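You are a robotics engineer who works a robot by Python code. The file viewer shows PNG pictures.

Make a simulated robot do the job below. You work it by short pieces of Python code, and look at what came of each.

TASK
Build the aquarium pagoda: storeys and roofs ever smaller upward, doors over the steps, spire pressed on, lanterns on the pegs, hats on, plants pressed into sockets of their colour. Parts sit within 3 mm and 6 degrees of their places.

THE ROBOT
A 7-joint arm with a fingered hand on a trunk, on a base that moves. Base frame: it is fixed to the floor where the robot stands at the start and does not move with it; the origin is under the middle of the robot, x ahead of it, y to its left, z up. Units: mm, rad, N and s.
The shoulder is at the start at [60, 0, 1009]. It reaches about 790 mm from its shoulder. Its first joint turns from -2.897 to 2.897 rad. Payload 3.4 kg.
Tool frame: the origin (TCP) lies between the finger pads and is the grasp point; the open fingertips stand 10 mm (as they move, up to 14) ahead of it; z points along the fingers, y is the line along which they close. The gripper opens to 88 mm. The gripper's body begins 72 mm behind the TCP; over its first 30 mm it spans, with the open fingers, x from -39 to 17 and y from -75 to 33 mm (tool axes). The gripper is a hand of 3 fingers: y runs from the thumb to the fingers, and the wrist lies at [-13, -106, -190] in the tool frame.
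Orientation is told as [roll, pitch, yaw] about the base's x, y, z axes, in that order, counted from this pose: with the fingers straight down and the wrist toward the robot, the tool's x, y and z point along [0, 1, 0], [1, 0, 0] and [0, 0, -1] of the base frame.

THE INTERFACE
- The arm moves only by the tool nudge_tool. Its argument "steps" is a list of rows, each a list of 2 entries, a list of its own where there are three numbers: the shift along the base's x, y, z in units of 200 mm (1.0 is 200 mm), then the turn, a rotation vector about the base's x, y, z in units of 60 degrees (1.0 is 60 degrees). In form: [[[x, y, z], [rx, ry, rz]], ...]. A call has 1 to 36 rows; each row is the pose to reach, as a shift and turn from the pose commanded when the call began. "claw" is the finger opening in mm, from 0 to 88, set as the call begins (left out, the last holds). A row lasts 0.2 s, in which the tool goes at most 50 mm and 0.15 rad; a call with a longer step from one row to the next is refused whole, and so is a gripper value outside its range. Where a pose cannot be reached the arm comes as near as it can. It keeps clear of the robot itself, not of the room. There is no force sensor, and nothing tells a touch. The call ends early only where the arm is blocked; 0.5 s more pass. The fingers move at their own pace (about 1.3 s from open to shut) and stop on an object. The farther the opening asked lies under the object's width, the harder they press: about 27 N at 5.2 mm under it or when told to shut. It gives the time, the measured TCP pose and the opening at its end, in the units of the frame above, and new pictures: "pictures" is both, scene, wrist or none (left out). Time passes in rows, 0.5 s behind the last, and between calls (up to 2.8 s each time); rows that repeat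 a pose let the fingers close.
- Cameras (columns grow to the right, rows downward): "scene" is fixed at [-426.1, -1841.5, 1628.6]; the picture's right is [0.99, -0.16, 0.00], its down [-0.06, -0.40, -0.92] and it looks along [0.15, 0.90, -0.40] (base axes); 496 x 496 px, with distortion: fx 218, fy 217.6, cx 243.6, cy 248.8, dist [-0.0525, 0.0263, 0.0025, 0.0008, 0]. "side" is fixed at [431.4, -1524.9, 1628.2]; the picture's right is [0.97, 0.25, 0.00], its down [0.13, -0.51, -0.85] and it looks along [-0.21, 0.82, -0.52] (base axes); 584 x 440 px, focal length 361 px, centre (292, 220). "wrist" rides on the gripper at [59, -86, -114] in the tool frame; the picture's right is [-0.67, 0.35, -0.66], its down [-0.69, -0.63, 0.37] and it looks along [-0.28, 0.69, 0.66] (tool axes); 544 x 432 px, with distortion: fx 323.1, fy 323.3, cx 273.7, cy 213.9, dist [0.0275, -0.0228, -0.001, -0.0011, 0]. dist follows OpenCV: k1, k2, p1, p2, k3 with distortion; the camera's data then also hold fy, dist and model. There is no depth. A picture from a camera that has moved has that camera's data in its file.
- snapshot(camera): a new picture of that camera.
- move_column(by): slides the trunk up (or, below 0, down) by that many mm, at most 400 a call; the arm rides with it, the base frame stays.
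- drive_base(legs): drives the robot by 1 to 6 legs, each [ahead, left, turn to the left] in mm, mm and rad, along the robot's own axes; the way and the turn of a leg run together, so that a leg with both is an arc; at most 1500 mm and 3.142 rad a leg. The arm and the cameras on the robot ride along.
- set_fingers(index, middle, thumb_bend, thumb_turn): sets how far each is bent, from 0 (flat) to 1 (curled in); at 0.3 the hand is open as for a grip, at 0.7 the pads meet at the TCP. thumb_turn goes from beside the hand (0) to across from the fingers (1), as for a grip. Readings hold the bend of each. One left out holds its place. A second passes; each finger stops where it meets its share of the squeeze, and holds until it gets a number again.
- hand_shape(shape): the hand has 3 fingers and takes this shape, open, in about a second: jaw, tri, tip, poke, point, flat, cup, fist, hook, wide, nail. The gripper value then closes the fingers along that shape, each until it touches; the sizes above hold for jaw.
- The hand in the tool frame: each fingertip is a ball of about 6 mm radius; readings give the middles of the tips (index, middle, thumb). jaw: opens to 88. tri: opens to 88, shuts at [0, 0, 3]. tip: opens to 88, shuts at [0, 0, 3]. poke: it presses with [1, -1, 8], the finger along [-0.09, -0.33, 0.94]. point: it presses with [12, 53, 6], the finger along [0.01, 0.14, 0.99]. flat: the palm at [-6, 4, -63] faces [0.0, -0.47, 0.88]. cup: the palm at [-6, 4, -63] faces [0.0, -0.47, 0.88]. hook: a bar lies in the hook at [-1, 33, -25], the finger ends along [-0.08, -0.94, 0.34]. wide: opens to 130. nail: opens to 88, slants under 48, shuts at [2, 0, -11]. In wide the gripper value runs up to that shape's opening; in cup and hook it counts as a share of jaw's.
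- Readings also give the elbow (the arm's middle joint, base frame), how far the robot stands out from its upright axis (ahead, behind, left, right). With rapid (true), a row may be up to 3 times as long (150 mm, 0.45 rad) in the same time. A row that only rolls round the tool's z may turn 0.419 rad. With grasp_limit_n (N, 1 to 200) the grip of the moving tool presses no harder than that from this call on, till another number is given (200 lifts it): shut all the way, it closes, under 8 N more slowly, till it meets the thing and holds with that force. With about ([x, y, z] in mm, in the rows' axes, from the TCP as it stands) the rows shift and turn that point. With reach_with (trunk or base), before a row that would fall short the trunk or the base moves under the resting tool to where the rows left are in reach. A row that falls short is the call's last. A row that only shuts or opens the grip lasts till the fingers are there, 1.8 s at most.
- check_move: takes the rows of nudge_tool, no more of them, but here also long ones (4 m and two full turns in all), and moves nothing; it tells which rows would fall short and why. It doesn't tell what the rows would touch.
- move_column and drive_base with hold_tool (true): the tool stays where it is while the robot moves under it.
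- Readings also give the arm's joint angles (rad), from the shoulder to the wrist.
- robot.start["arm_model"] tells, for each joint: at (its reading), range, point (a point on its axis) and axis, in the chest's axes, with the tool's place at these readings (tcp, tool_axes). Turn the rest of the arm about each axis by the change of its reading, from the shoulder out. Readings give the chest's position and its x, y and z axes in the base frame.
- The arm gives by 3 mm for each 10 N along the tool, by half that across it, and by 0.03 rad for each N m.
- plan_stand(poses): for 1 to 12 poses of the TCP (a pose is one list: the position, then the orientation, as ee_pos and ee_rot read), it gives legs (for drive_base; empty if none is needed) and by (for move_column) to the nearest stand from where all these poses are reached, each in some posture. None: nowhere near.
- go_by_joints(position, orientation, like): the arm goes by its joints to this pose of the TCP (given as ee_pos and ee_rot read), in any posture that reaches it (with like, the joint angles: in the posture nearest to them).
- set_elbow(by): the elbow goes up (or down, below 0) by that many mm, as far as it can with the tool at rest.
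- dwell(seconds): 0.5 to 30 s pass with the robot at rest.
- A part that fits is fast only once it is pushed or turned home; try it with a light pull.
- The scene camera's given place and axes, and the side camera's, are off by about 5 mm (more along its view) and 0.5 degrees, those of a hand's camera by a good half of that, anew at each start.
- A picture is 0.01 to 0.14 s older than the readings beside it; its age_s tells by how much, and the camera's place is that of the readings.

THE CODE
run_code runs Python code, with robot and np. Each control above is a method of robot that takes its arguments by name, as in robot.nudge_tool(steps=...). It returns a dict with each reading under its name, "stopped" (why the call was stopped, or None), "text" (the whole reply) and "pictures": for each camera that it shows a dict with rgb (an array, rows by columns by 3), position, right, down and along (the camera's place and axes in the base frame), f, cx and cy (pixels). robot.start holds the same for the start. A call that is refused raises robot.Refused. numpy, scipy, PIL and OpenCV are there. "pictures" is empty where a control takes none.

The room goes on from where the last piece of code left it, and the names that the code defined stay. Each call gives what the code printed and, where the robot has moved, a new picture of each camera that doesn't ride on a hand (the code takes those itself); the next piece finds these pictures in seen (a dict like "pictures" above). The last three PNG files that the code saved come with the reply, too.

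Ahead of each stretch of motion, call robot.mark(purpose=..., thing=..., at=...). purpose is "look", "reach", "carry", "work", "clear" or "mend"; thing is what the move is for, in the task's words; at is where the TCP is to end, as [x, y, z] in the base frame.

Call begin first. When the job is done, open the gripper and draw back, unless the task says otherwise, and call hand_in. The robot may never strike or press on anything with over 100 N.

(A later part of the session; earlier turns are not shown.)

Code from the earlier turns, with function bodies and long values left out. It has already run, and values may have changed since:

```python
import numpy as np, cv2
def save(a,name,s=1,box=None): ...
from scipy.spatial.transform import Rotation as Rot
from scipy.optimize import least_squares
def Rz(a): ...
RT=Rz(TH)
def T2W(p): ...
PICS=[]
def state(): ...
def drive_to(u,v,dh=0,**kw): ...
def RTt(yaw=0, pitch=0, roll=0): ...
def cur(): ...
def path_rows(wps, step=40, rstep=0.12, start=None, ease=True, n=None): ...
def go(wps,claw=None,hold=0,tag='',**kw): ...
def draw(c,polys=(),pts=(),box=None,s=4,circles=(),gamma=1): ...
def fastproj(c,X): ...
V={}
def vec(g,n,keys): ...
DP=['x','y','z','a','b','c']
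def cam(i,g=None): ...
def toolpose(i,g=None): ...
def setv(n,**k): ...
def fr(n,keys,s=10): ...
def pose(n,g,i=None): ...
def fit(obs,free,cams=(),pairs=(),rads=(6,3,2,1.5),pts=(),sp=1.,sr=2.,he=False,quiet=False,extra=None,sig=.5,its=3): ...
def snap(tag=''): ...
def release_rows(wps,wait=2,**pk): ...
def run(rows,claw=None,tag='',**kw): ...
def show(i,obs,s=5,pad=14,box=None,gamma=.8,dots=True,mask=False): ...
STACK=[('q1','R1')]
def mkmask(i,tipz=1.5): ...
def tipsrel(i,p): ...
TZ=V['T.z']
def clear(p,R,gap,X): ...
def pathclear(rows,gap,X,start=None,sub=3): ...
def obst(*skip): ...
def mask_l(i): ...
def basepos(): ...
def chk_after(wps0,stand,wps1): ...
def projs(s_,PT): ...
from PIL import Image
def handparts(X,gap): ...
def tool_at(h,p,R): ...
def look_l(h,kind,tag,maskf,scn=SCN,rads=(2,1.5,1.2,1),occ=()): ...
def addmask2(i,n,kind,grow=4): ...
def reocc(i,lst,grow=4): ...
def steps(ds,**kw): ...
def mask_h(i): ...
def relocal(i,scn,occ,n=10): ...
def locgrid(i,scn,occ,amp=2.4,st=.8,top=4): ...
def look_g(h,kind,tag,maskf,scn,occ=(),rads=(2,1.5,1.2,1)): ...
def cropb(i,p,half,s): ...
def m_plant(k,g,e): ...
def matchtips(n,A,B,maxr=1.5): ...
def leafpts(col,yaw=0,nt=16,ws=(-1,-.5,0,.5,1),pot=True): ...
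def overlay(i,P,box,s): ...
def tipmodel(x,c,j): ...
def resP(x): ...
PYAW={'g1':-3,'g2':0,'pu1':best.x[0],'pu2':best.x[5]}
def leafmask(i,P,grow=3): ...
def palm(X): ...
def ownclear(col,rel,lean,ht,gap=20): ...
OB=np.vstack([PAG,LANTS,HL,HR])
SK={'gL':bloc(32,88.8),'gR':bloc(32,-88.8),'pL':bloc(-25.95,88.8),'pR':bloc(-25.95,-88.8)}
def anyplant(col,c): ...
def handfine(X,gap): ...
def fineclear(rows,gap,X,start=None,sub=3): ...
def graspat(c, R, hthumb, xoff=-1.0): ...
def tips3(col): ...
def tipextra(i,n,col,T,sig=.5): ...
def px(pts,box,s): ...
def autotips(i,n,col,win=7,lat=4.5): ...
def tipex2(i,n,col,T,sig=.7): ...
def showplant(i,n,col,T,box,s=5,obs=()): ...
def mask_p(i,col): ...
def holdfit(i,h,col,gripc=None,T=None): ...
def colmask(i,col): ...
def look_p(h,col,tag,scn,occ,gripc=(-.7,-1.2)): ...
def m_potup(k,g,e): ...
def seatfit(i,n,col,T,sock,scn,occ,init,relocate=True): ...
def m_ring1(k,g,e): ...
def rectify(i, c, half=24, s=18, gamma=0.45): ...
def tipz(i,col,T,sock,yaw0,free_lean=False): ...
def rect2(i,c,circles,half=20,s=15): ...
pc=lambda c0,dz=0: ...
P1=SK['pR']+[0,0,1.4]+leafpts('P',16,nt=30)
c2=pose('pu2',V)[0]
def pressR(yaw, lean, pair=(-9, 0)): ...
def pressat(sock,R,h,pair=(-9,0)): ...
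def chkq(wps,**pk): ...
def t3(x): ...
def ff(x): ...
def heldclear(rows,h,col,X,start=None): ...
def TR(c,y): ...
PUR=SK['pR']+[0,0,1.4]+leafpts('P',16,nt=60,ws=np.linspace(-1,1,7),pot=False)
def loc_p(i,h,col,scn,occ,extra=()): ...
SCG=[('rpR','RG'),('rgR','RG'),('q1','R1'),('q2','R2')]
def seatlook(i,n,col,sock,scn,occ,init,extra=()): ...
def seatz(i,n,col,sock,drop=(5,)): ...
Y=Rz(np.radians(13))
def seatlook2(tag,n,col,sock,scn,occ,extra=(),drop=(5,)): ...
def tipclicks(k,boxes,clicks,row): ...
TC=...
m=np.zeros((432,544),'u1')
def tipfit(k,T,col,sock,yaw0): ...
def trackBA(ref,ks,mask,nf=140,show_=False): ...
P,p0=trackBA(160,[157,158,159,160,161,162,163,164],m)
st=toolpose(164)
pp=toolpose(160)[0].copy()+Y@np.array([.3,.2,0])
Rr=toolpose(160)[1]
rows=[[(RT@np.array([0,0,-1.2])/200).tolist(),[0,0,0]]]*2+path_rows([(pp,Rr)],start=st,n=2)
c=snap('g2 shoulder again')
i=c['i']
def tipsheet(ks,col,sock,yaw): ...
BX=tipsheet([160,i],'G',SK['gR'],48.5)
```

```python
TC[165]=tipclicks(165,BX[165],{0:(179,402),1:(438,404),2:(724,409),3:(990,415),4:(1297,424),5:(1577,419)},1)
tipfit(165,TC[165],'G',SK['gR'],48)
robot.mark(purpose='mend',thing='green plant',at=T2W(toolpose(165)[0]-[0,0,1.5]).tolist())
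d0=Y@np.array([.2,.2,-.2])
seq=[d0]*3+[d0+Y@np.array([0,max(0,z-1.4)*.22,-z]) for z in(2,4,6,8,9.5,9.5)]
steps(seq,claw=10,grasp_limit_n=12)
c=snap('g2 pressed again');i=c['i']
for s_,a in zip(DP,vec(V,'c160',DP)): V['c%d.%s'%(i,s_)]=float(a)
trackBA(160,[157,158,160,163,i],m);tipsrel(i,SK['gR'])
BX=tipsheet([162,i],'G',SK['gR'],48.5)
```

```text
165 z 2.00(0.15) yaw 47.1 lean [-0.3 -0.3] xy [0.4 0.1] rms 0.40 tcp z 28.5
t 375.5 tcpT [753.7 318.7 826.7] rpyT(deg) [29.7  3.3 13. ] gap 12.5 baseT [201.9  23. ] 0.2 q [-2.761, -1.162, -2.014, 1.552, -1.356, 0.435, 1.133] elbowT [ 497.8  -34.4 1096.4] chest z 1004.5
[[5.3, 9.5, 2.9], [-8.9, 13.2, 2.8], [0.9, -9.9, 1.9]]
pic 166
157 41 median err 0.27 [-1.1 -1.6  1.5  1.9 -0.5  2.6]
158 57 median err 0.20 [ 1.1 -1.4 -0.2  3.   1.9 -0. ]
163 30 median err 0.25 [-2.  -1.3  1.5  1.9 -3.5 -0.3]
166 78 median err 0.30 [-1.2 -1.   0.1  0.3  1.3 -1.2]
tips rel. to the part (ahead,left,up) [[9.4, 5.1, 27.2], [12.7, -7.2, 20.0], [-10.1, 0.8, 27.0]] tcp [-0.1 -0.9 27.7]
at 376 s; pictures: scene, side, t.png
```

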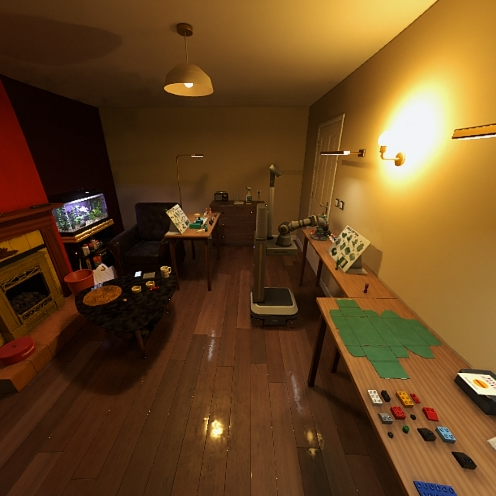

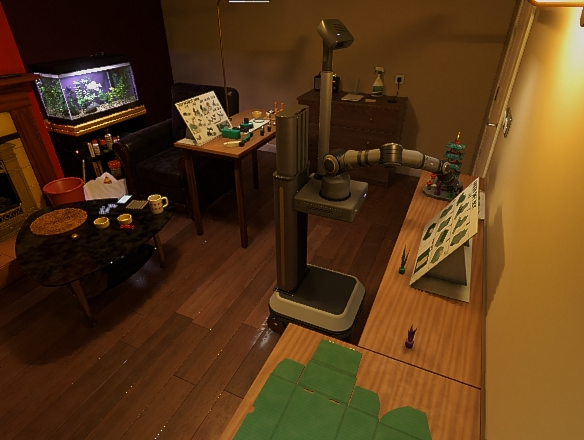

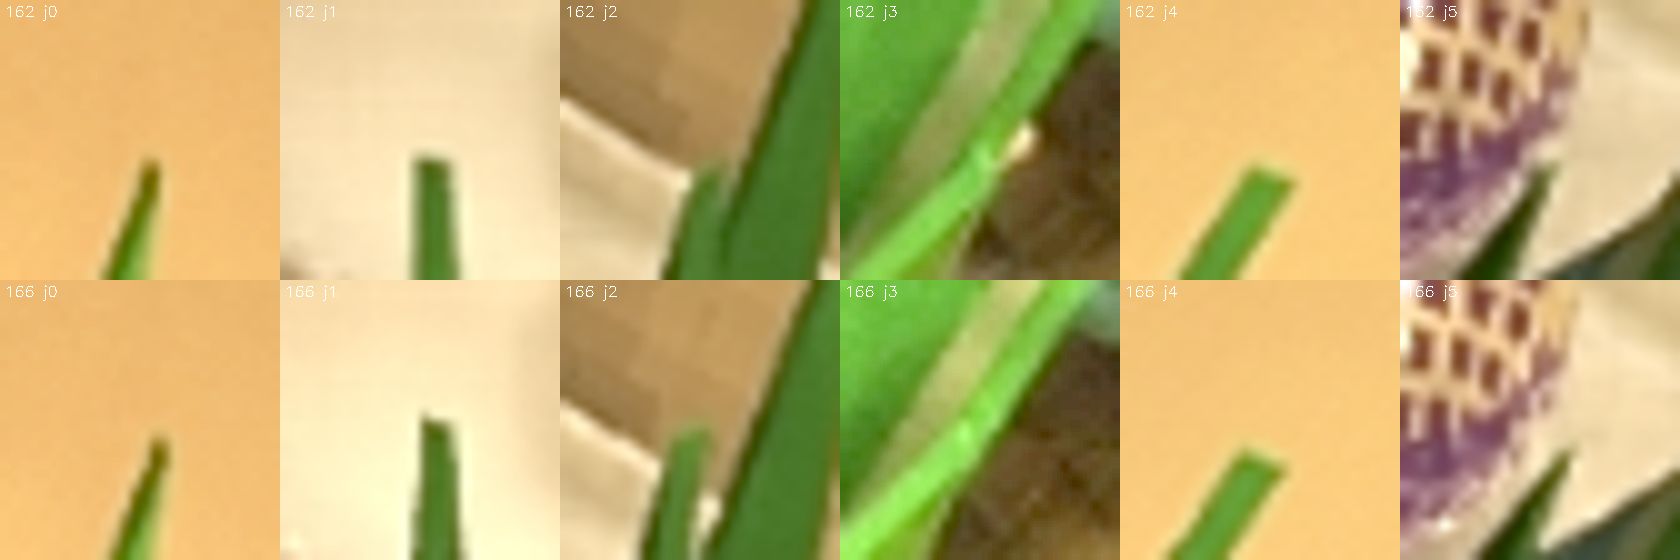

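```python
TC[166]=tipclicks(166,BX[166],{0:(162,437),1:(438,419),2:(692,427),4:(1264,459),5:(1571,449)},1)
tipfit(166,TC[166],'G',SK['gR'],46)
up=-seq[-1]+[0,0,1.0];steps([up*.5,up])
st=toolpose(165);stt=(st[0]+[0,0,1.0],st[1]);Rw=RTt(13,0,30.5);pw=graspat(SK['gR'],Rw,19.8)+Y@np.array([-.3,0,0])
robot.mark(purpose='work',thing='green plant',at=T2W(pw).tolist())
run(release_rows([(pw,Rw)],wait=1,start=stt,n=2),claw=27)
steps([(0,0,0)]*5,claw=14,grasp_limit_n=1)
c=snap('g2 wall 1N');i=c['i']
for s_,a in zip(DP,vec(V,'c160',DP)): V['c%d.%s'%(i,s_)]=float(a)
trackBA(163,[157,158,160,163,i],m);tipsrel(i,SK['gR'])
BX=tipsheet([163,i],'G',SK['gR'],47)
```

```text
166 z 1.09(0.17) yaw 45.6 lean [-0.3 -0.1] xy [ 0.1 -0.1] rms 0.19 tcp z 27.7
t 376.5 tcpT [753.2 319.3 825.6] rpyT(deg) [29.3  3.8 13.1] gap 11.6 baseT [201.9  23.1] 0.2 q [-2.756, -1.157, -2.005, 1.553, -1.344, 0.452, 1.121] elbowT [ 498.1  -32.7 1096.2] chest z 1005.8
[[5.3, 9.5, 2.9], [-9.0, 13.9, 2.9], [0.9, -9.9, 1.9]]
t 378.7 tcpT [752.2 318.6 820. ] rpyT(deg) [30.7  0.1 13.1] gap 27.9 baseT [201.9  23. ] 0.2 q [-2.763, -1.112, -2.084, 1.613, -1.48, 0.312, 1.285] elbowT [ 497.3  -29.5 1107.2] chest z 1006.0
t 380.3 tcpT [752.  318.5 820. ] rpyT(deg) [30.7  0.1 13.1] gap 19.5 baseT [201.9  23. ] 0.2 q [-2.763, -1.112, -2.084, 1.613, -1.48, 0.312, 1.286] elbowT [ 495.   -34.3 1104.6] chest z 1006.0
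[[5.4, 15.4, 3.2], [-9.2, 15.6, 3.0], [-0.5, -16.0, 3.6]]
pic 167
157 29 median err 0.22 [-1.5 -1.8  1.9  2.  -2.1  0.4]
158 48 median err 0.25 [ 0.8 -1.3  0.   1.8 -0.5 -0.7]
160 32 median err 0.22 [-1.1 -1.   0.9  4.1 -2.8  0.5]
167 78 median err 0.14 [-0.2 -0.5  0.9  2.6 -2.7 -2.3]
tips rel. to the part (ahead,left,up) [[14.3, 6.1, 22.7], [14.5, -6.6, 15.4], [-17.1, 1.2, 19.3]] tcp [-1.1 -0.2 22.7]
at 380 s; pictures: scene, side, t.png
```

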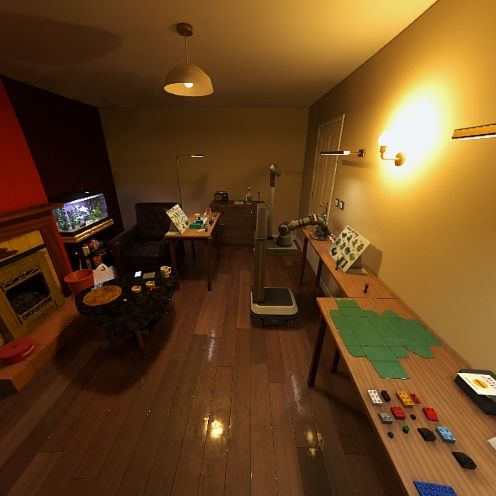

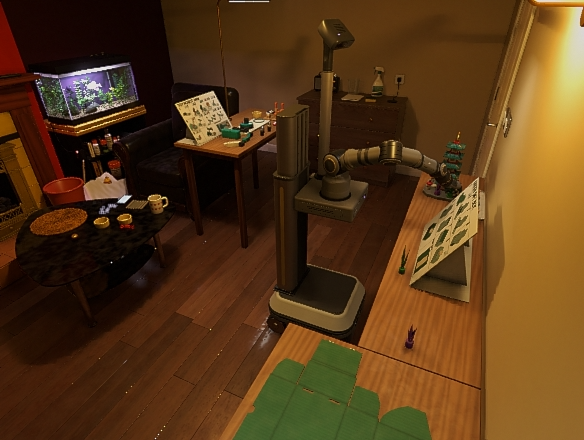

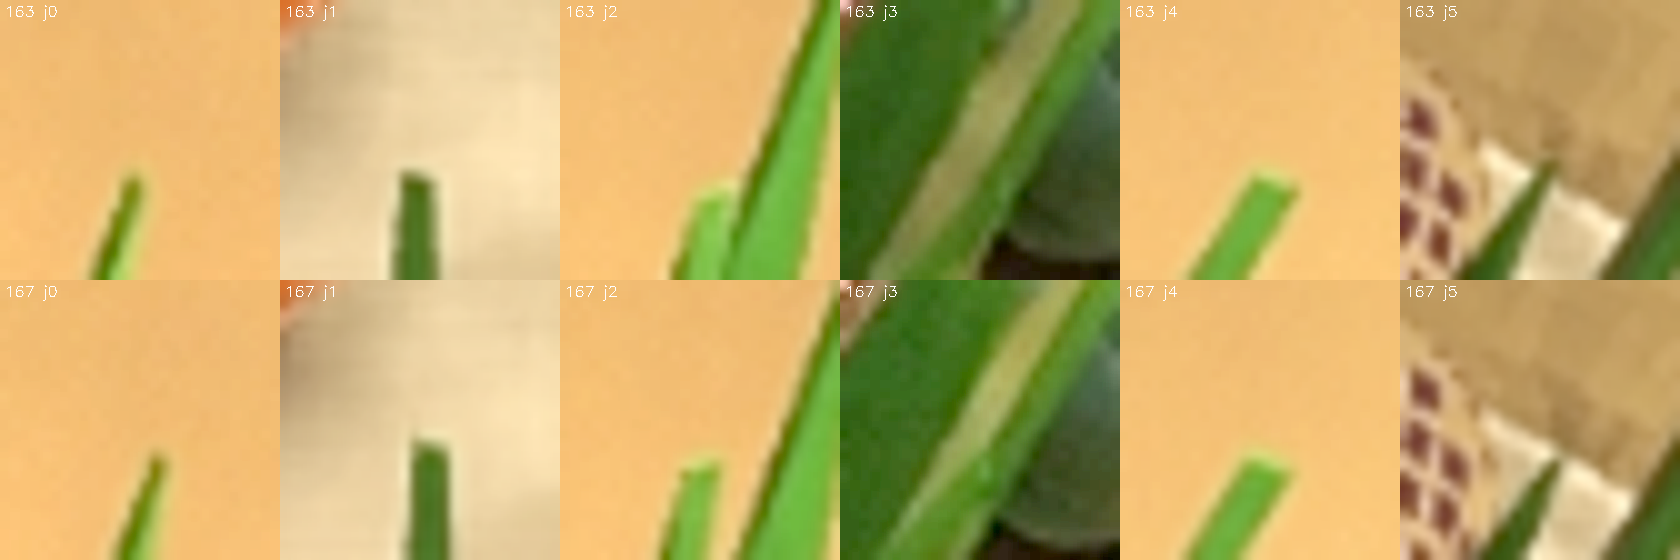

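```python
TC[167]=tipclicks(167,BX[167],{0:(160,453),1:(430,442),2:(702,464),3:(988,458),4:(1269,464),5:(1563,453)},1)
tipfit(167,TC[167],'G',SK['gR'],46)
robot.mark(purpose='work',thing='green plant',at=T2W(pw+[0,0,3]).tolist())
steps([(0,0,1),(0,0,2),(0,0,3.2)])
c=snap('g2 pull 1N');i=c['i']
for s_,a in zip(DP,vec(V,'c167',DP)): V['c%d.%s'%(i,s_)]=float(a)
trackBA(167,[157,158,160,167,i],m);tipsrel(i,SK['gR'])
BX=tipsheet([167,i],'G',SK['gR'],46)
```

```text
167 z 0.84(0.12) yaw 45.8 lean [-0.5 -0.2] xy [ 0.3 -0.2] rms 0.35 tcp z 22.7
t 381.5 tcpT [751.  318.7 824.3] rpyT(deg) [30.7  0.1 13.1] gap 18.0 baseT [201.9  23. ] 0.2 q [-2.761, -1.11, -2.079, 1.613, -1.473, 0.318, 1.281] elbowT [ 493.8  -31.8 1105.9] chest z 1006.0
[[5.4, 15.4, 3.2], [-9.2, 15.6, 3.0], [-0.5, -16.0, 3.6]]
pic 168
157 38 median err 0.29 [-1.1 -2.   2.4  0.4 -0.8  2.2]
158 54 median err 0.20 [ 0.8 -1.2  0.2  1.  -0.3 -1. ]
160 32 median err 0.17 [-0.9 -0.8  1.2  2.9 -2.2  0.2]
168 87 median err 0.14 [-1.1 -0.7  0.7  0.7 -1.6 -1.1]
tips rel. to the part (ahead,left,up) [[14.3, 6.2, 24.9], [14.5, -6.5, 17.6], [-17.1, 1.3, 21.5]] tcp [-1.1 -0.1 24.9]
at 381 s; pictures: scene, side, t.png
```

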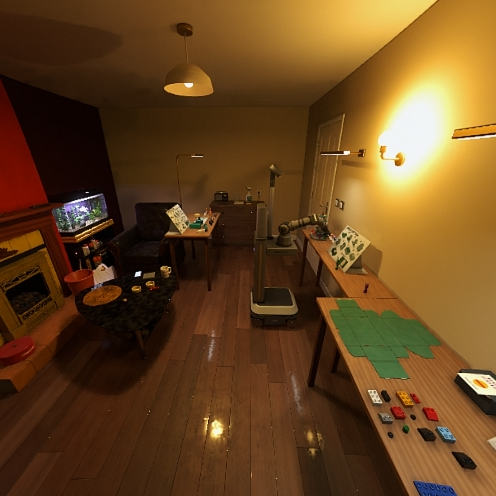

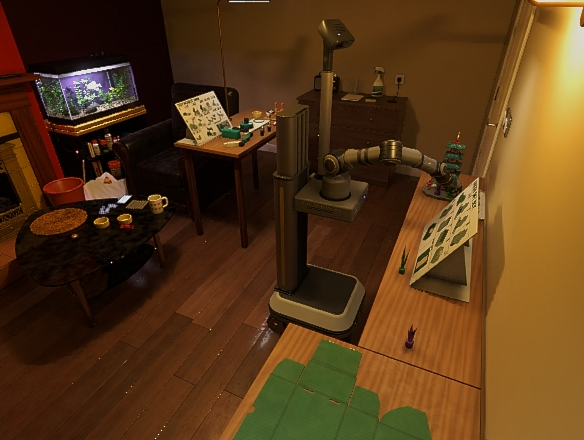

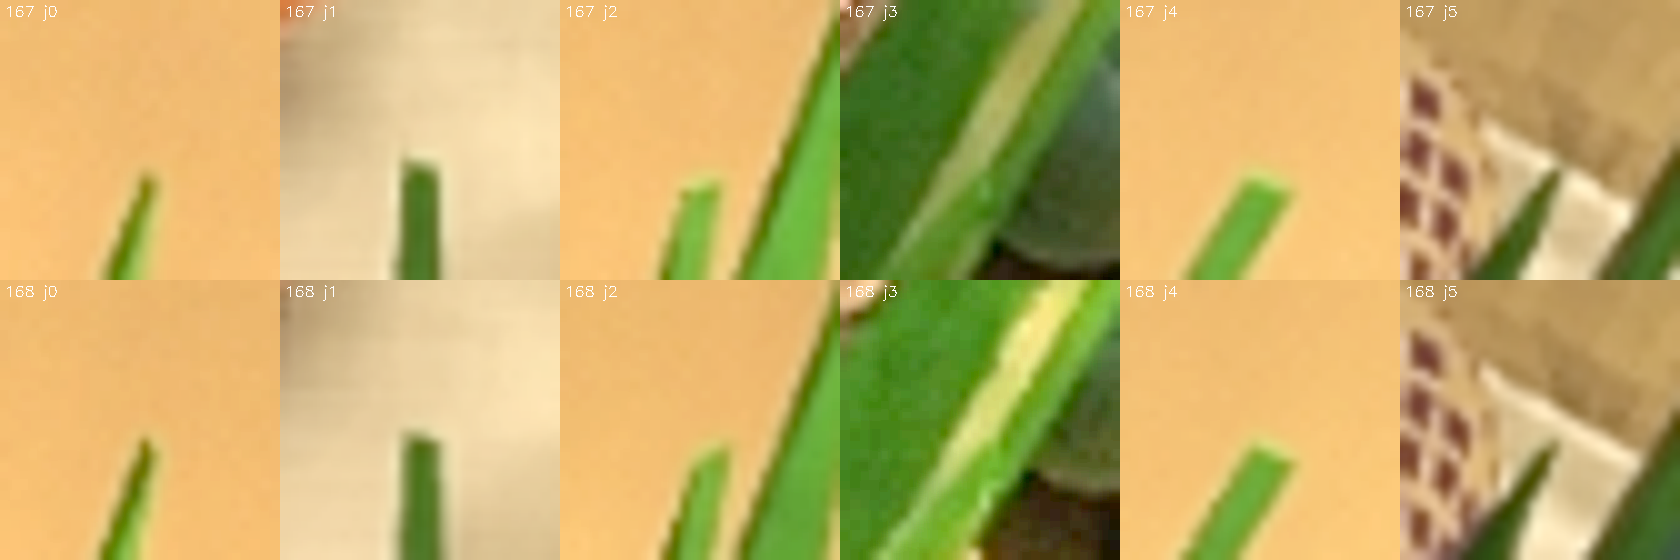

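```python
TC[168]=tipclicks(168,BX[168],{0:(149,437),1:(422,434),2:(714,448),3:(990,446),4:(1276,452),5:(1560,438)},1)
tipfit(167,TC[167],'G',SK['gR'],46);tipfit(168,TC[168],'G',SK['gR'],46)
print({j:(TC[168][j]-TC[167][j]).round(1) for j in TC[168]})
save(np.hstack([rectify(k,SK['gR']+[0,0,12],half=22,s=14) for k in(164,167,168)]),'a.png')
```

```text
167 z 0.84(0.12) yaw 45.8 lean [-0.5 -0.2] xy [ 0.3 -0.2] rms 0.35 tcp z 22.7
168 z 1.12(0.13) yaw 45.6 lean [-0.6 -0.3] xy [ 0.3 -0.1] rms 0.42 tcp z 24.9
{0: array([-2.1,  7.4]), 1: array([-0.8,  5.2]), 2: array([-1.8,  8.4]), 3: array([-2.8,  4.8]), 4: array([-3.3,  7.8]), 5: array([-1.3,  4.5])}
164 view from vertical 31.0 dist 166.7
167 view from vertical 32.3 dist 164.1
168 view from vertical 31.8 dist 165.9
at 381 s; pictures: a.png
```

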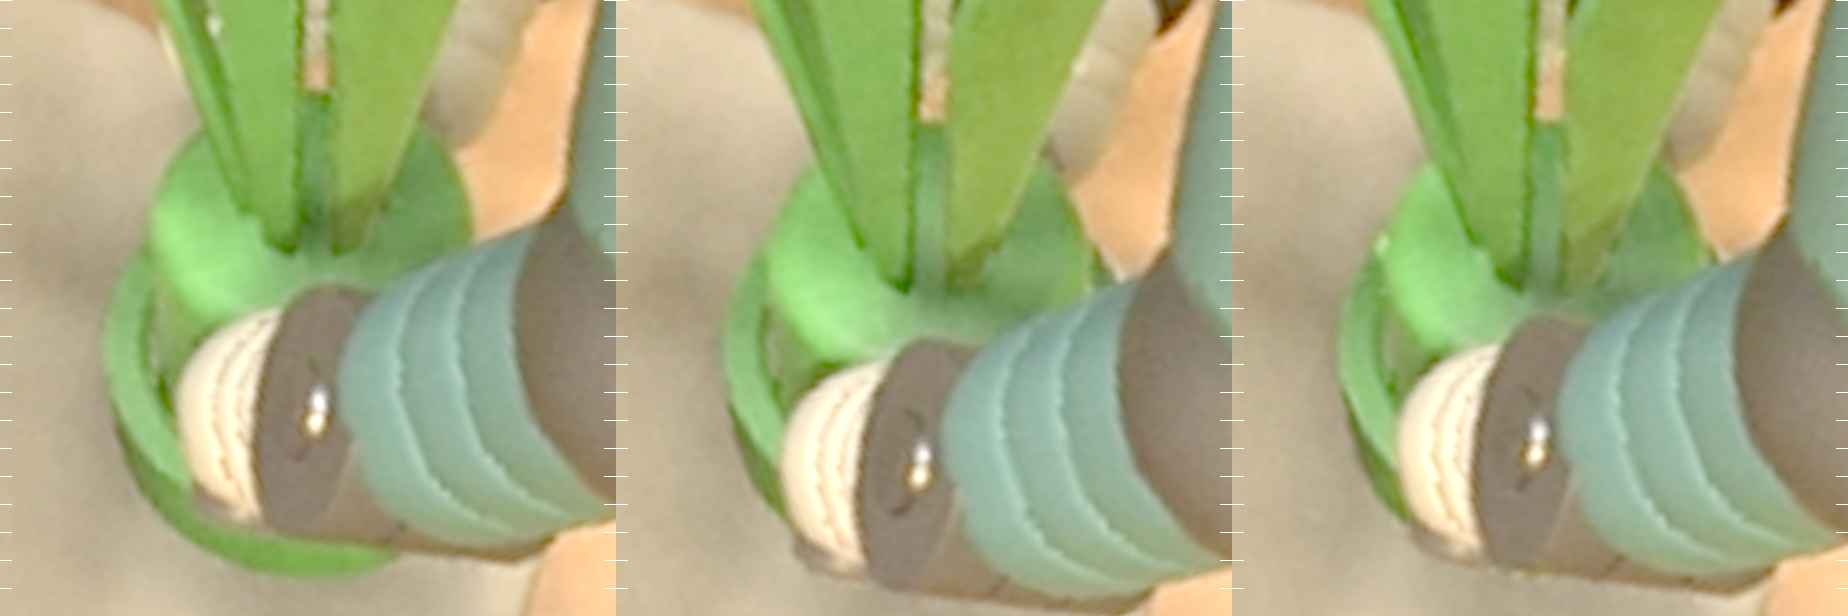

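```python
G2S=SK['gR']+[0,0,1]+leafpts('G',45.7,nt=40);OB2=np.vstack([OB,P1,G2S])
print([(y,round(ownclear('P',PYAW['pu2']-y,-26,16)[0],1),round(ownclear('P',PYAW['pu2']-y,-20,26)[0],1)) for y in range(-70,41,10)])
p,R=toolpose(168)
wd=[(p-R@[14,0,30],R),(p-R@[30,0,78],R)]
fineclear(release_rows(wd,start=(p,R),step=25),32,G2S,start=(p,R));pathclear(release_rows(wd,start=(p,R),step=25),32,np.vstack([OB,P1]),start=(p,R))
def longrows(wps,start=None):
    p0,Rc=start if start is not None else cur()
    return [[(RT@(np.array(a)-p0)/200).tolist(),(RT@Rot.from_matrix(b@Rc.T).as_rotvec()/np.radians(60)).tolist()] for a,b in wps]
def chkl(wps):
    return robot.check_move(steps=longrows(wps)) ['text'].split('\n')[0][:130]
def rel(wps,stand):
    d=np.r_[np.array(stand,float)-basepos()[:2],0];return [(np.array(a,float)-d,b) for a,b in wps]
for yp in(-50,-30,-10,20):
  for mid in((620,100,940,-30,10),(600,40,950,-55,0)):
    Rp=RTt(yp,0,-26);tgt=graspat(c2,Rp,15.8)
    w=wd+[(np.array(mid[:3],float),RTt(mid[3],0,mid[4]))]+rel([(np.array([640,-480,945.]),RTt(yp,0,-20)),(tgt-Rp@[-26,0,80],Rp),(tgt,Rp)],(210,-345))
    print(yp,mid,chkl(w))
```

```text
[(-70, np.float64(1.7), np.float64(4.3)), (-60, np.float64(1.3), np.float64(4.6)), (-50, np.float64(1.0), np.float64(4.3)), (-40, np.float64(0.9), np.float64(4.2)), (-30, np.float64(1.0), np.float64(4.3)), (-20, np.float64(1.2), np.float64(4.7)), (-10, np.float64(1.7), np.float64(4.8)), (0, np.float64(2.2), np.float64(4.6)), (10, np.float64(3.0), np.float64(4.9)), (20, np.float64(3.8), np.float64(4.8)), (30, np.float64(2.9), np.float64(4.4)), (40, np.float64(2.2), np.float64(4.2))]
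fine clearance 4m 4m 5i 10i 17i 30i 42i
clearance 16t 16t 18t 27t 40t 53t 65t
-50 (620, 100, 940, -30, 10) every row is in reach
-50 (600, 40, 950, -55, 0) every row is in reach
-30 (620, 100, 940, -30, 10) every row is in reach
-30 (600, 40, 950, -55, 0) every row is in reach
-10 (620, 100, 940, -30, 10) every row is in reach
-10 (600, 40, 950, -55, 0) every row is in reach
20 (620, 100, 940, -30, 10) every row is in reach
20 (600, 40, 950, -55, 0) every row is in reach
at 381 s; pictures: scene, side
```

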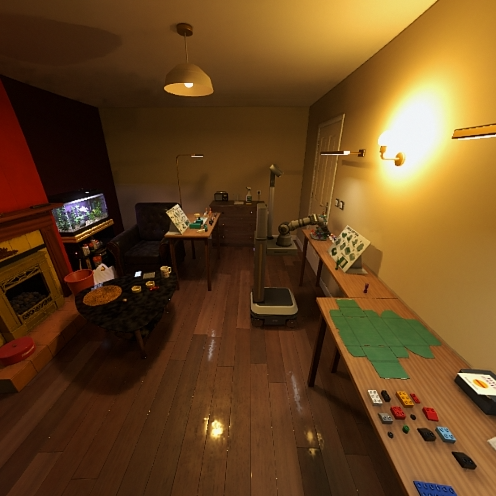

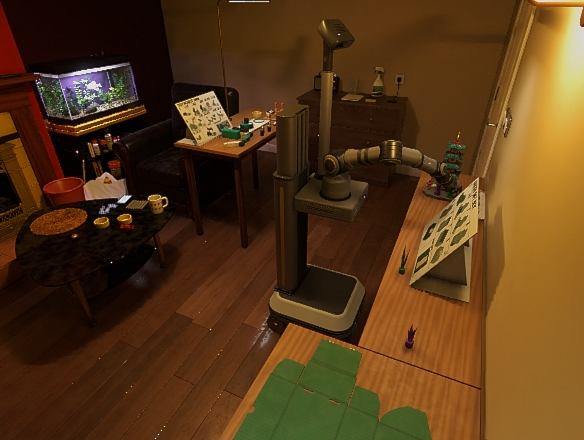

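```python
robot.mark(purpose='clear',thing='green plant',at=T2W(wd[1][0]).tolist())
run(release_rows(wd,wait=2,start=(p,R),step=25),claw=32,grasp_limit_n=10)
c=snap('g2 left');i=c['i'];mkmask(i);PICS[i]['handmask']=PICS[i]['mask'].copy()
setv('g2s',x=SK['gR'][0],y=SK['gR'][1],z=SK['gR'][2]+.9,rx=0,ry=0,yaw=45.7)
leafmask(i,PUR,4);leafmask(i,SK['gR']+[0,0,1]+leafpts('G',45.7,nt=60,ws=np.linspace(-1,1,7),pot=False),4)
locgrid(i,SCG,[('p1s','PU'),('g2s','PU')]+list(STACK))
save(showplant(i,'g2s','G',{},(0,0,420,432),s=2.5,obs=SCG),'a.png')
```

```text
t 384.0 tcpT [766.9 254.5 875. ] rpyT(deg) [30.7  0.1 13.1] gap 32.0 baseT [201.9  23. ] 0.2 q [-2.501, -1.141, -1.85, 1.639, -1.23, 0.478, 0.895] elbowT [ 472.4  -86.8 1107.5] chest z 1006.0
pic 169
loc [93, 93, 93, 93] [-0.4  0.   0.7 -2.4 -1.4  1.5] 3.0s
box (0, 0, 420, 432) s 2.5
at 384 s; pictures: scene, side, a.png
```

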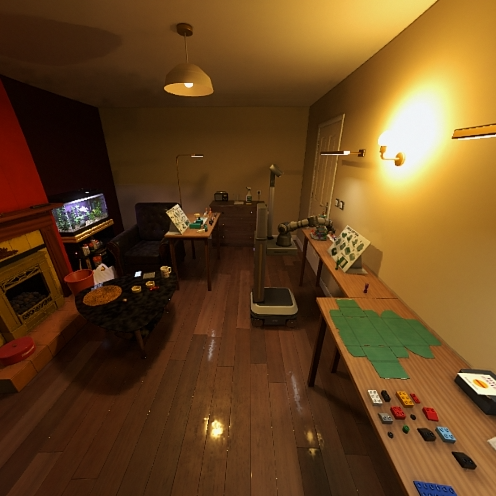

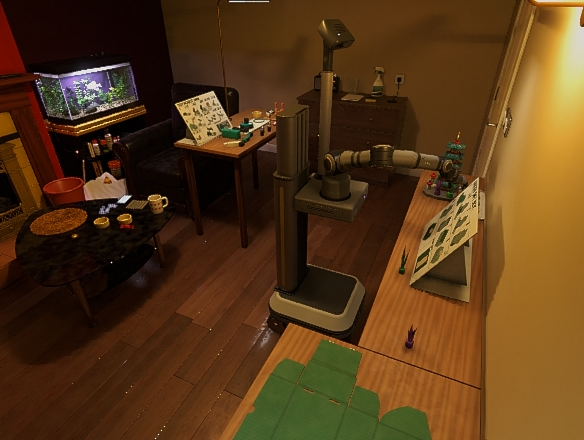

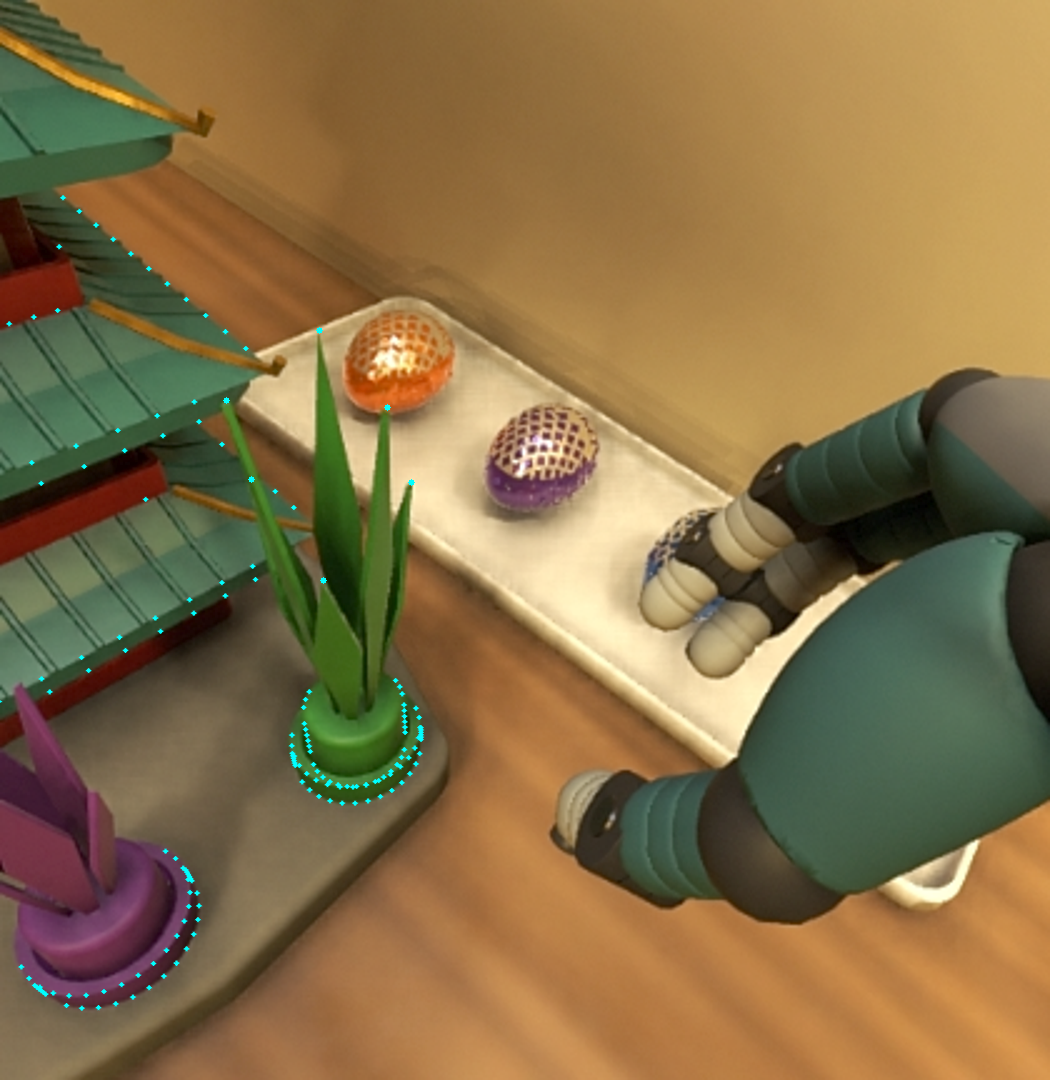

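```python
BX=tipsheet([169],'G',SK['gR'],45.7)
Rp=RTt(20,0,-29);tgt=graspat(c2,Rp,15.5);STAND=(210,-345)
print(ownclear('P',PYAW['pu2']-20,-29,15.5))
w0=[(np.array([720,190,905.]),RTt(0,0,22)),(np.array([640,70,945.]),RTt(-22,0,5))]+rel([(np.array([635,-450,948.]),RTt(-10,0,-15))],STAND)
w1=[(tgt-Rp@[-30,0,110],RTt(12,0,-27)),(tgt-Rp@[-15,0,32],Rp)]
Rq=RTt(-5,0,-27);tq=graspat(SK['pL'],Rq,16.5)
carry=(np.array([615,-400,960.]),RTt(0,0,-28));ST2=(200,520)
for ST2 in((200,450),(200,520),(220,600),(220,700)):
    w=w0+rel(w1+[(tgt,Rp),(tgt+[0,0,40],Rp),carry],STAND)+rel([(np.array([670,560,900.]),Rq),(tq+[0,12,25],Rq),(tq,Rq),(tq+[0,0,8],RTt(-5,-5,-20))],ST2)
    print(ST2,chkl(w))
rows=path_rows(w0);pathclear(rows,34,np.vstack([OB2,obst()]));print(chkq(w0))
print(w0[-1][0])
```

```text
(np.float64(4.3627869171420075), 'palm')
(200, 450) every row is in reach
(200, 520) every row is in reach
(220, 600) every row is in reach
(220, 700) every row is in reach
clearance 50i 64i 90i 98b 97b 91m 89m 86i 85i 88i 89i 89i
every row is in reach
[626.9 -82.  948. ]
at 384 s; pictures: scene, side, t.png
```

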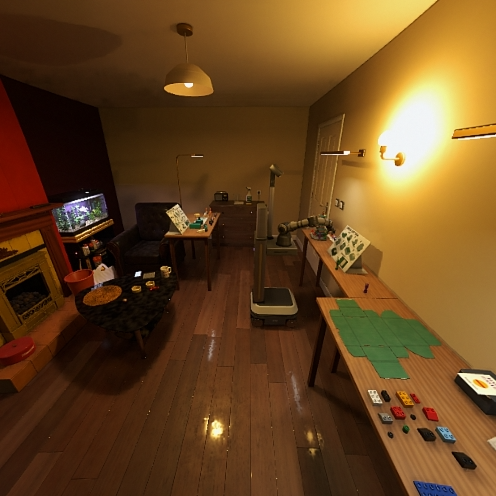

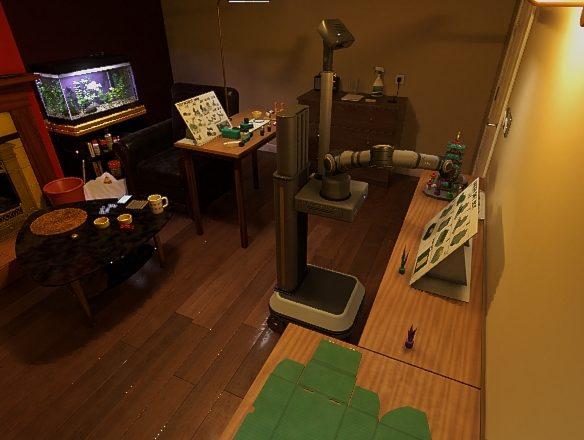

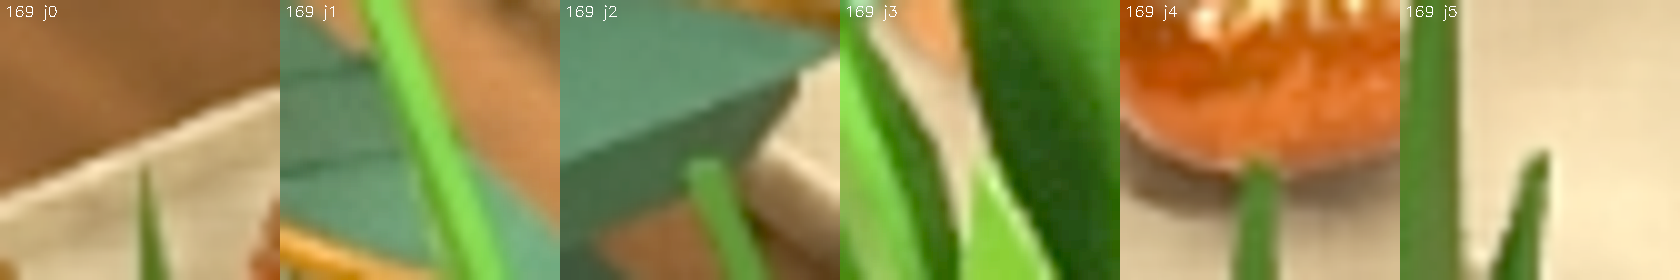

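```python
TC[169]=tipclicks(169,BX[169],{0:(146,162),2:(703,160),3:(980,160),4:(1258,158),5:(1543,150)},0);tipfit(169,TC[169],'G',SK['gR'],46)
robot.mark(purpose='reach',thing='purple plant',at=T2W(tgt).tolist())
go(w0,claw=36)
r=drive_to(*STAND);state();print(r['stopped'])
c=snap('to pu2');i=c['i']
overlay(i,c2+leafpts('P',PYAW['pu2'],nt=10,ws=(0,)),(0,0,544,432),2).save('a.png')
rows=path_rows(w1);pathclear(rows,36,obst('pu2'));fineclear(rows,36,c2+leafpts('P',PYAW['pu2'],nt=30));print(chkq(w1+[(tgt,Rp)]))
```

```text
169 z 0.39(0.41) yaw 45.7 lean [-0.2  0.2] xy [ 0.2 -0.1] rms 0.29 tcp z 76.1
t 387.6 tcpT [627.  -81.4 946.8] rpyT(deg) [-15.   -0.3 -10.1] gap 35.8 baseT [201.9  23. ] 0.2 q [-1.26, -0.641, -1.227, 2.278, -1.368, 0.855, 0.866] elbowT [ 244.6 -121.9 1222.9] chest z 1006.6
["joints allow a turn about the tool's z of: [3.491, -3.316]"]
t 390.1 tcpT [ 637.5 -451.1  945.8] rpyT(deg) [-15.   -0.3 -10.2] gap 35.8 baseT [ 205.9 -344.5] 0.3 q [-1.262, -0.641, -1.229, 2.278, -1.37, 0.853, 0.869] elbowT [ 251.5 -489.2 1221.9] chest z 1007.1
None
pic 170
clearance 86i 88i 99i 115b 125b 139b 151b
fine clearance 178p 149m 112m 76m 44m 21m 18m
every row is in reach
at 390 s; pictures: scene, side, a.png
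```

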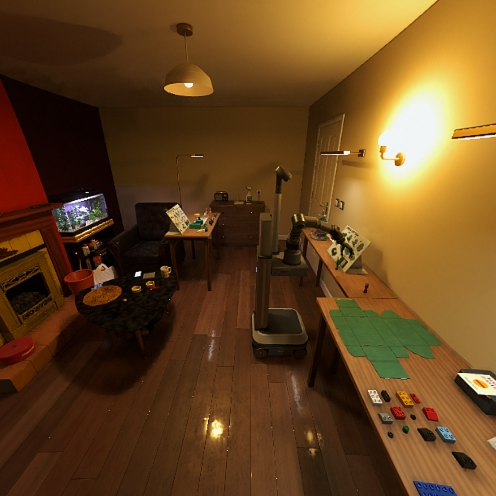

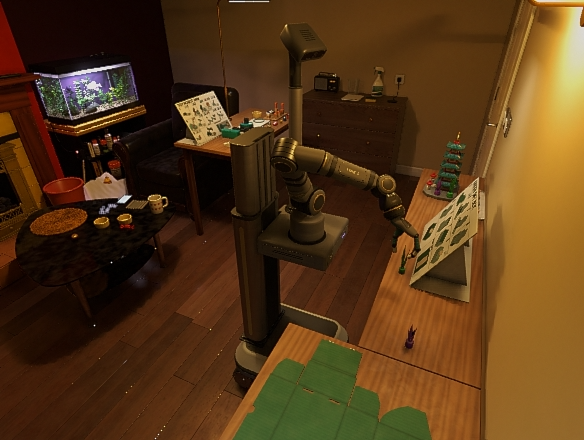

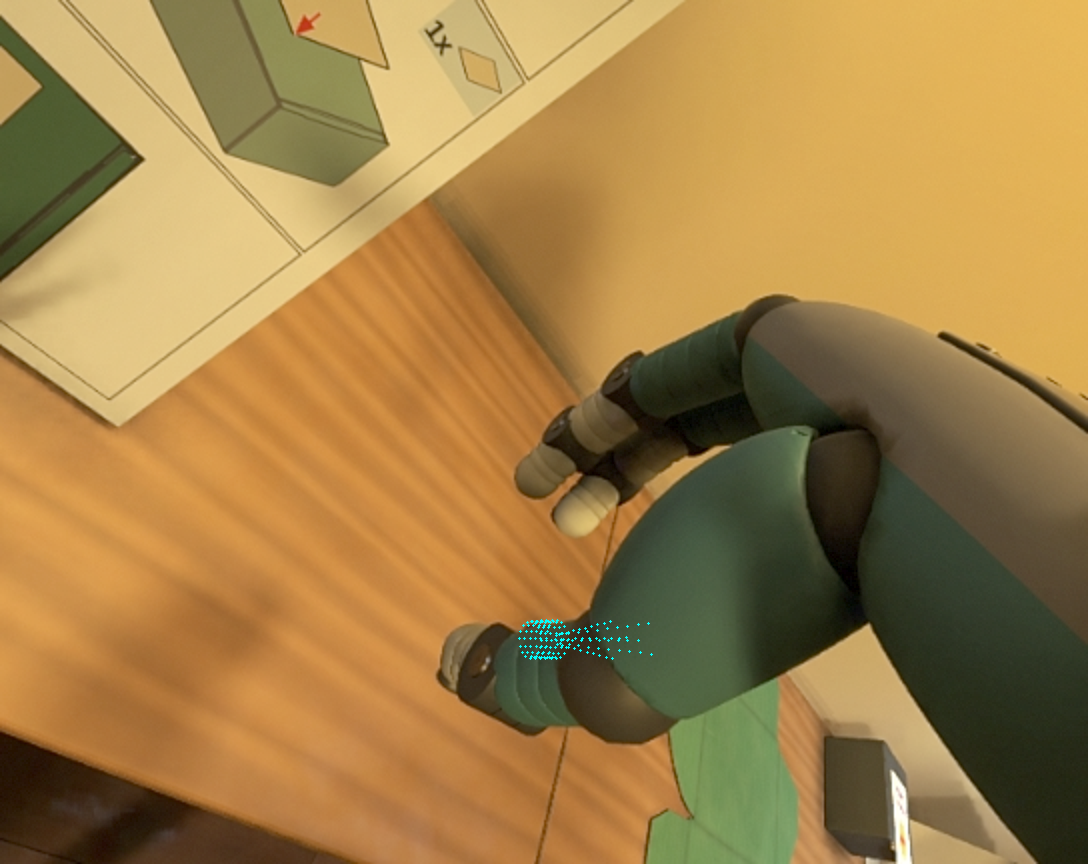

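```python
tp_,Rt=toolpose(170);L=leafpts('P',PYAW['pu2'],nt=10,ws=(0,));ims=[]
for off in((-15,0,32),(-6,0,30),(-10,-5,45),(0,0,0)):
    pt=tgt-Rp@np.array(off,float);X=(c2+L-pt)@Rp
    ims.append(np.array(overlay(170,tp_+X@Rt.T,(180,180,400,400),2.2)))
    print(off,round(min(v.min() for v in handfine((c2+leafpts('P',PYAW['pu2'],nt=30)-pt)@Rp,36).values()),1))
save(np.hstack(ims),'a.png')
```

```text
(-15, 0, 32) 17.6
(-6, 0, 30) 11.7
(-10, -5, 45) 19.6
(0, 0, 0) 5.1
at 390 s; pictures: a.png
```

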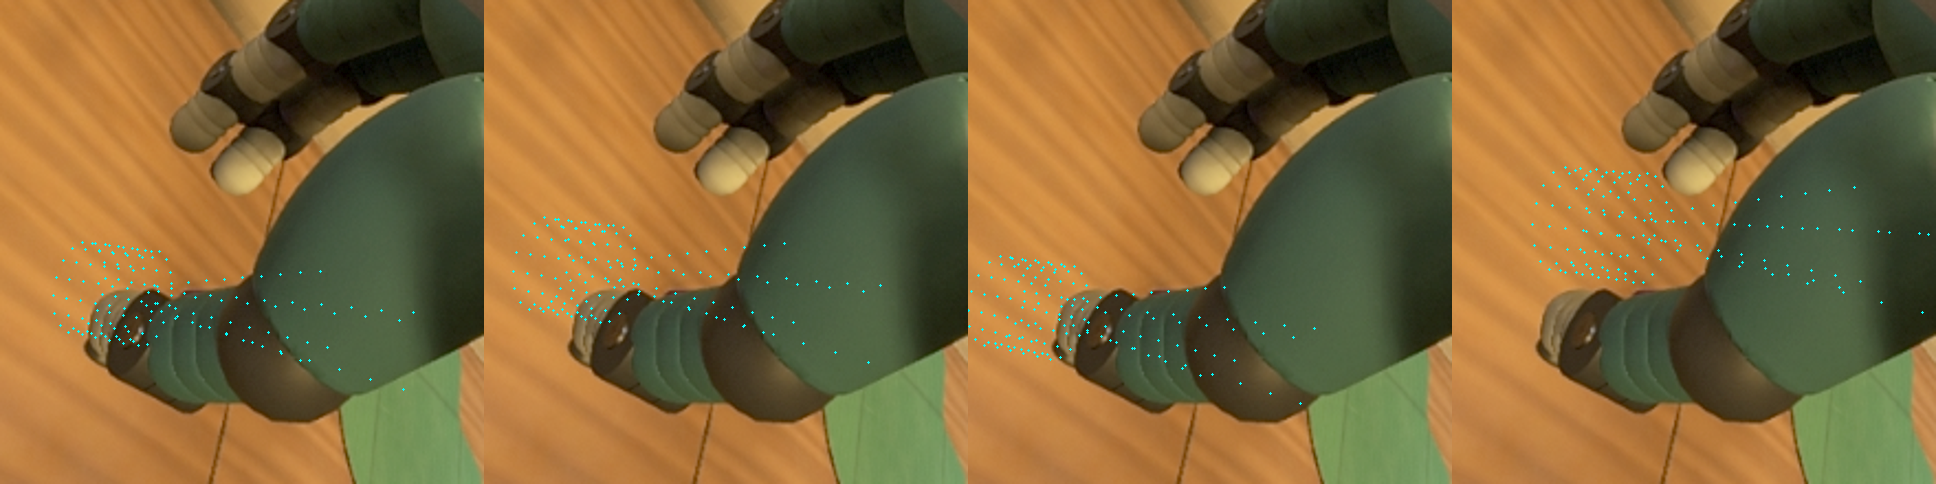

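```python
w1=[(tgt-Rp@[-28,0,110],RTt(12,0,-27)),(tgt-Rp@[-8,0,37],Rp)]
rows=path_rows(w1);fineclear(rows,36,c2+leafpts('P',PYAW['pu2'],nt=30))
robot.mark(purpose='reach',thing='purple plant',at=T2W(tgt).tolist())
go(w1)
c=snap('pu2 pre');i=c['i']
overlay(i,c2+leafpts('P',PYAW['pu2'],nt=10,ws=(0,)),(140,180,400,400),4).save('a.png')
```

```text
fine clearance 178p 149m 113m 77m 44m 19m 14m
t 392.1 tcpT [ 705.4 -635.2  827.9] rpyT(deg) [-29.    0.3  20.1] gap 35.8 baseT [ 205.8 -344.2] 0.3 q [-1.534, -1.066, -1.936, 1.84, -1.634, 0.393, -0.094] elbowT [ 291.7 -576.  1122.2] chest z 1006.8
["joints allow a turn about the tool's z of: [0.0, 0.0]"]
pic 171
at 392 s; pictures: scene, side, a.png
```

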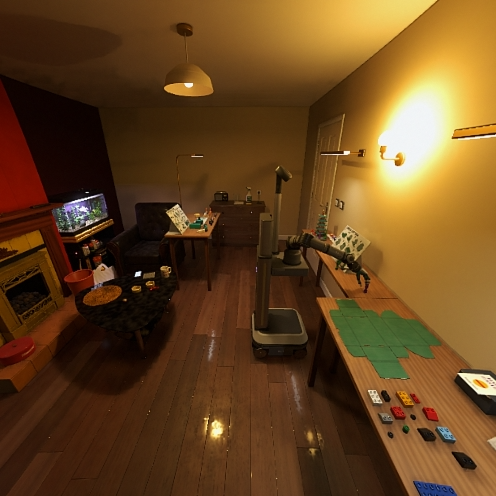

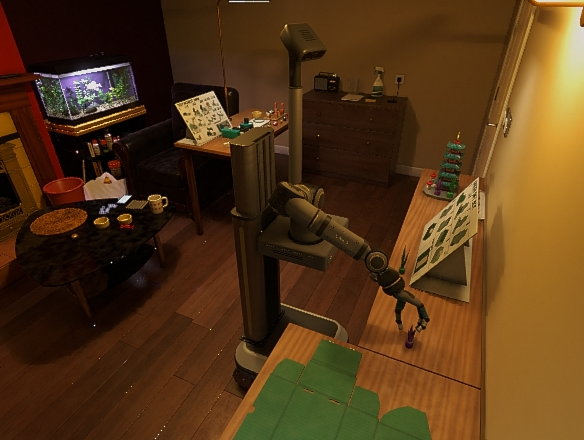

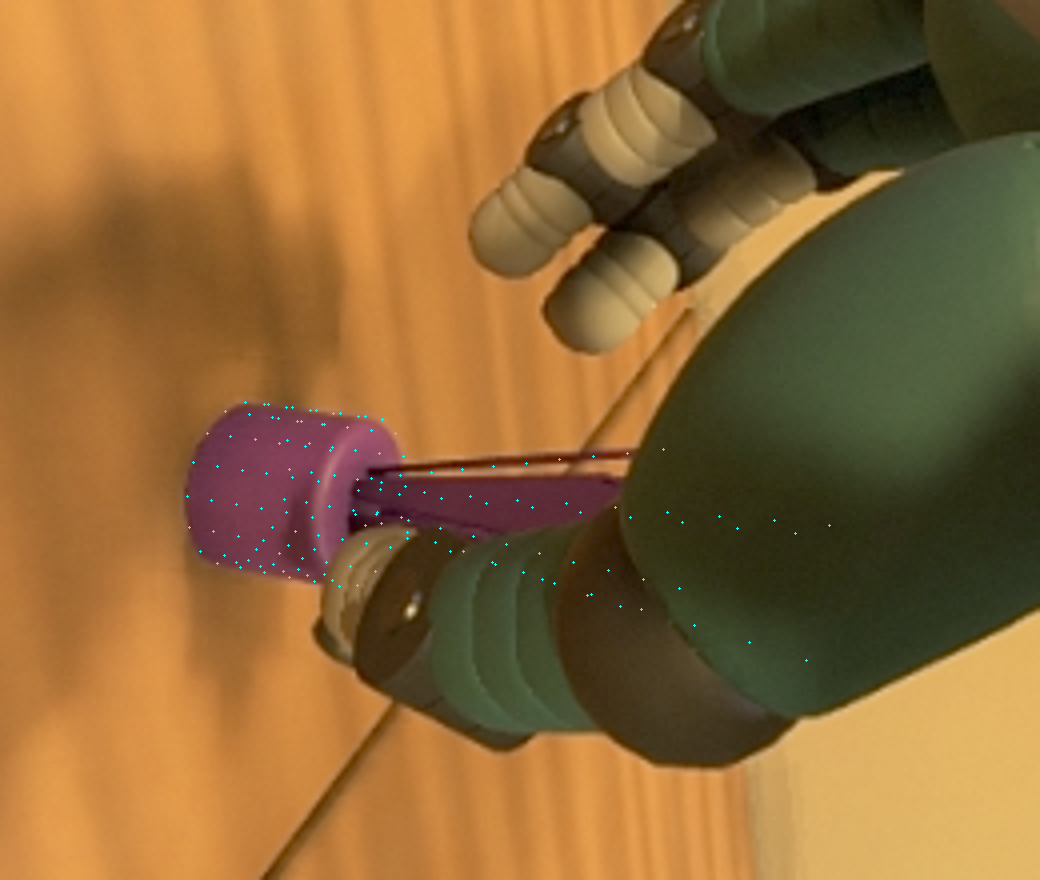

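```python
i=171;mask_p(i,'P');PICS[i]['occ']={}
setv('pu2',x=c2[0],y=c2[1],z=TZ,rx=0,ry=0,yaw=PYAW['pu2'])
leafmask(i,c2+leafpts('P',PYAW['pu2'],nt=60,ws=np.linspace(-1,1,7),pot=False),2)
fit([(i,'pu2','PL')],{**fr('pu2','x y',2),**fr('pu2','z',.7)},rads=(2.5,1.5,1.2))
c2n=pose('pu2',V)[0].copy();print(c2n)
save(show(i,[('pu2','PL')],s=8,box=(170,260,270,340)),'a.png')
st=toolpose(171);Rp=st[1];tgt=graspat(c2n,Rp,15.5);print(st[0],tgt)
print((tgt-c2n+np.array([[4.9,14,3.6],[-8.6,14,3.4],[0,-16,2.8]])@Rp.T)@Rz(np.radians(20)))
print(chkq([(tgt-Rp@[-3,0,13],Rp),(tgt,Rp),(tgt+[0,0,30],Rp)],start=st,step=13))
```

```text
pu2.x=715.31(0.4) pu2.y=-658.59(0.3) pu2.z=781.30(0.4)
171:pu2:31/0.09
[ 715.3 -658.6  781.3]
box (170, 260, 270, 340) s 8
[ 706.6 -635.4  829.1] [ 714.6 -656.5  799.2]
[[ 14.    4.8  12.3]
 [ 14.   -6.9  19. ]
 [-16.    0.8  15.5]]
every row is in reach
at 392 s; pictures: scene, side, a.png
```

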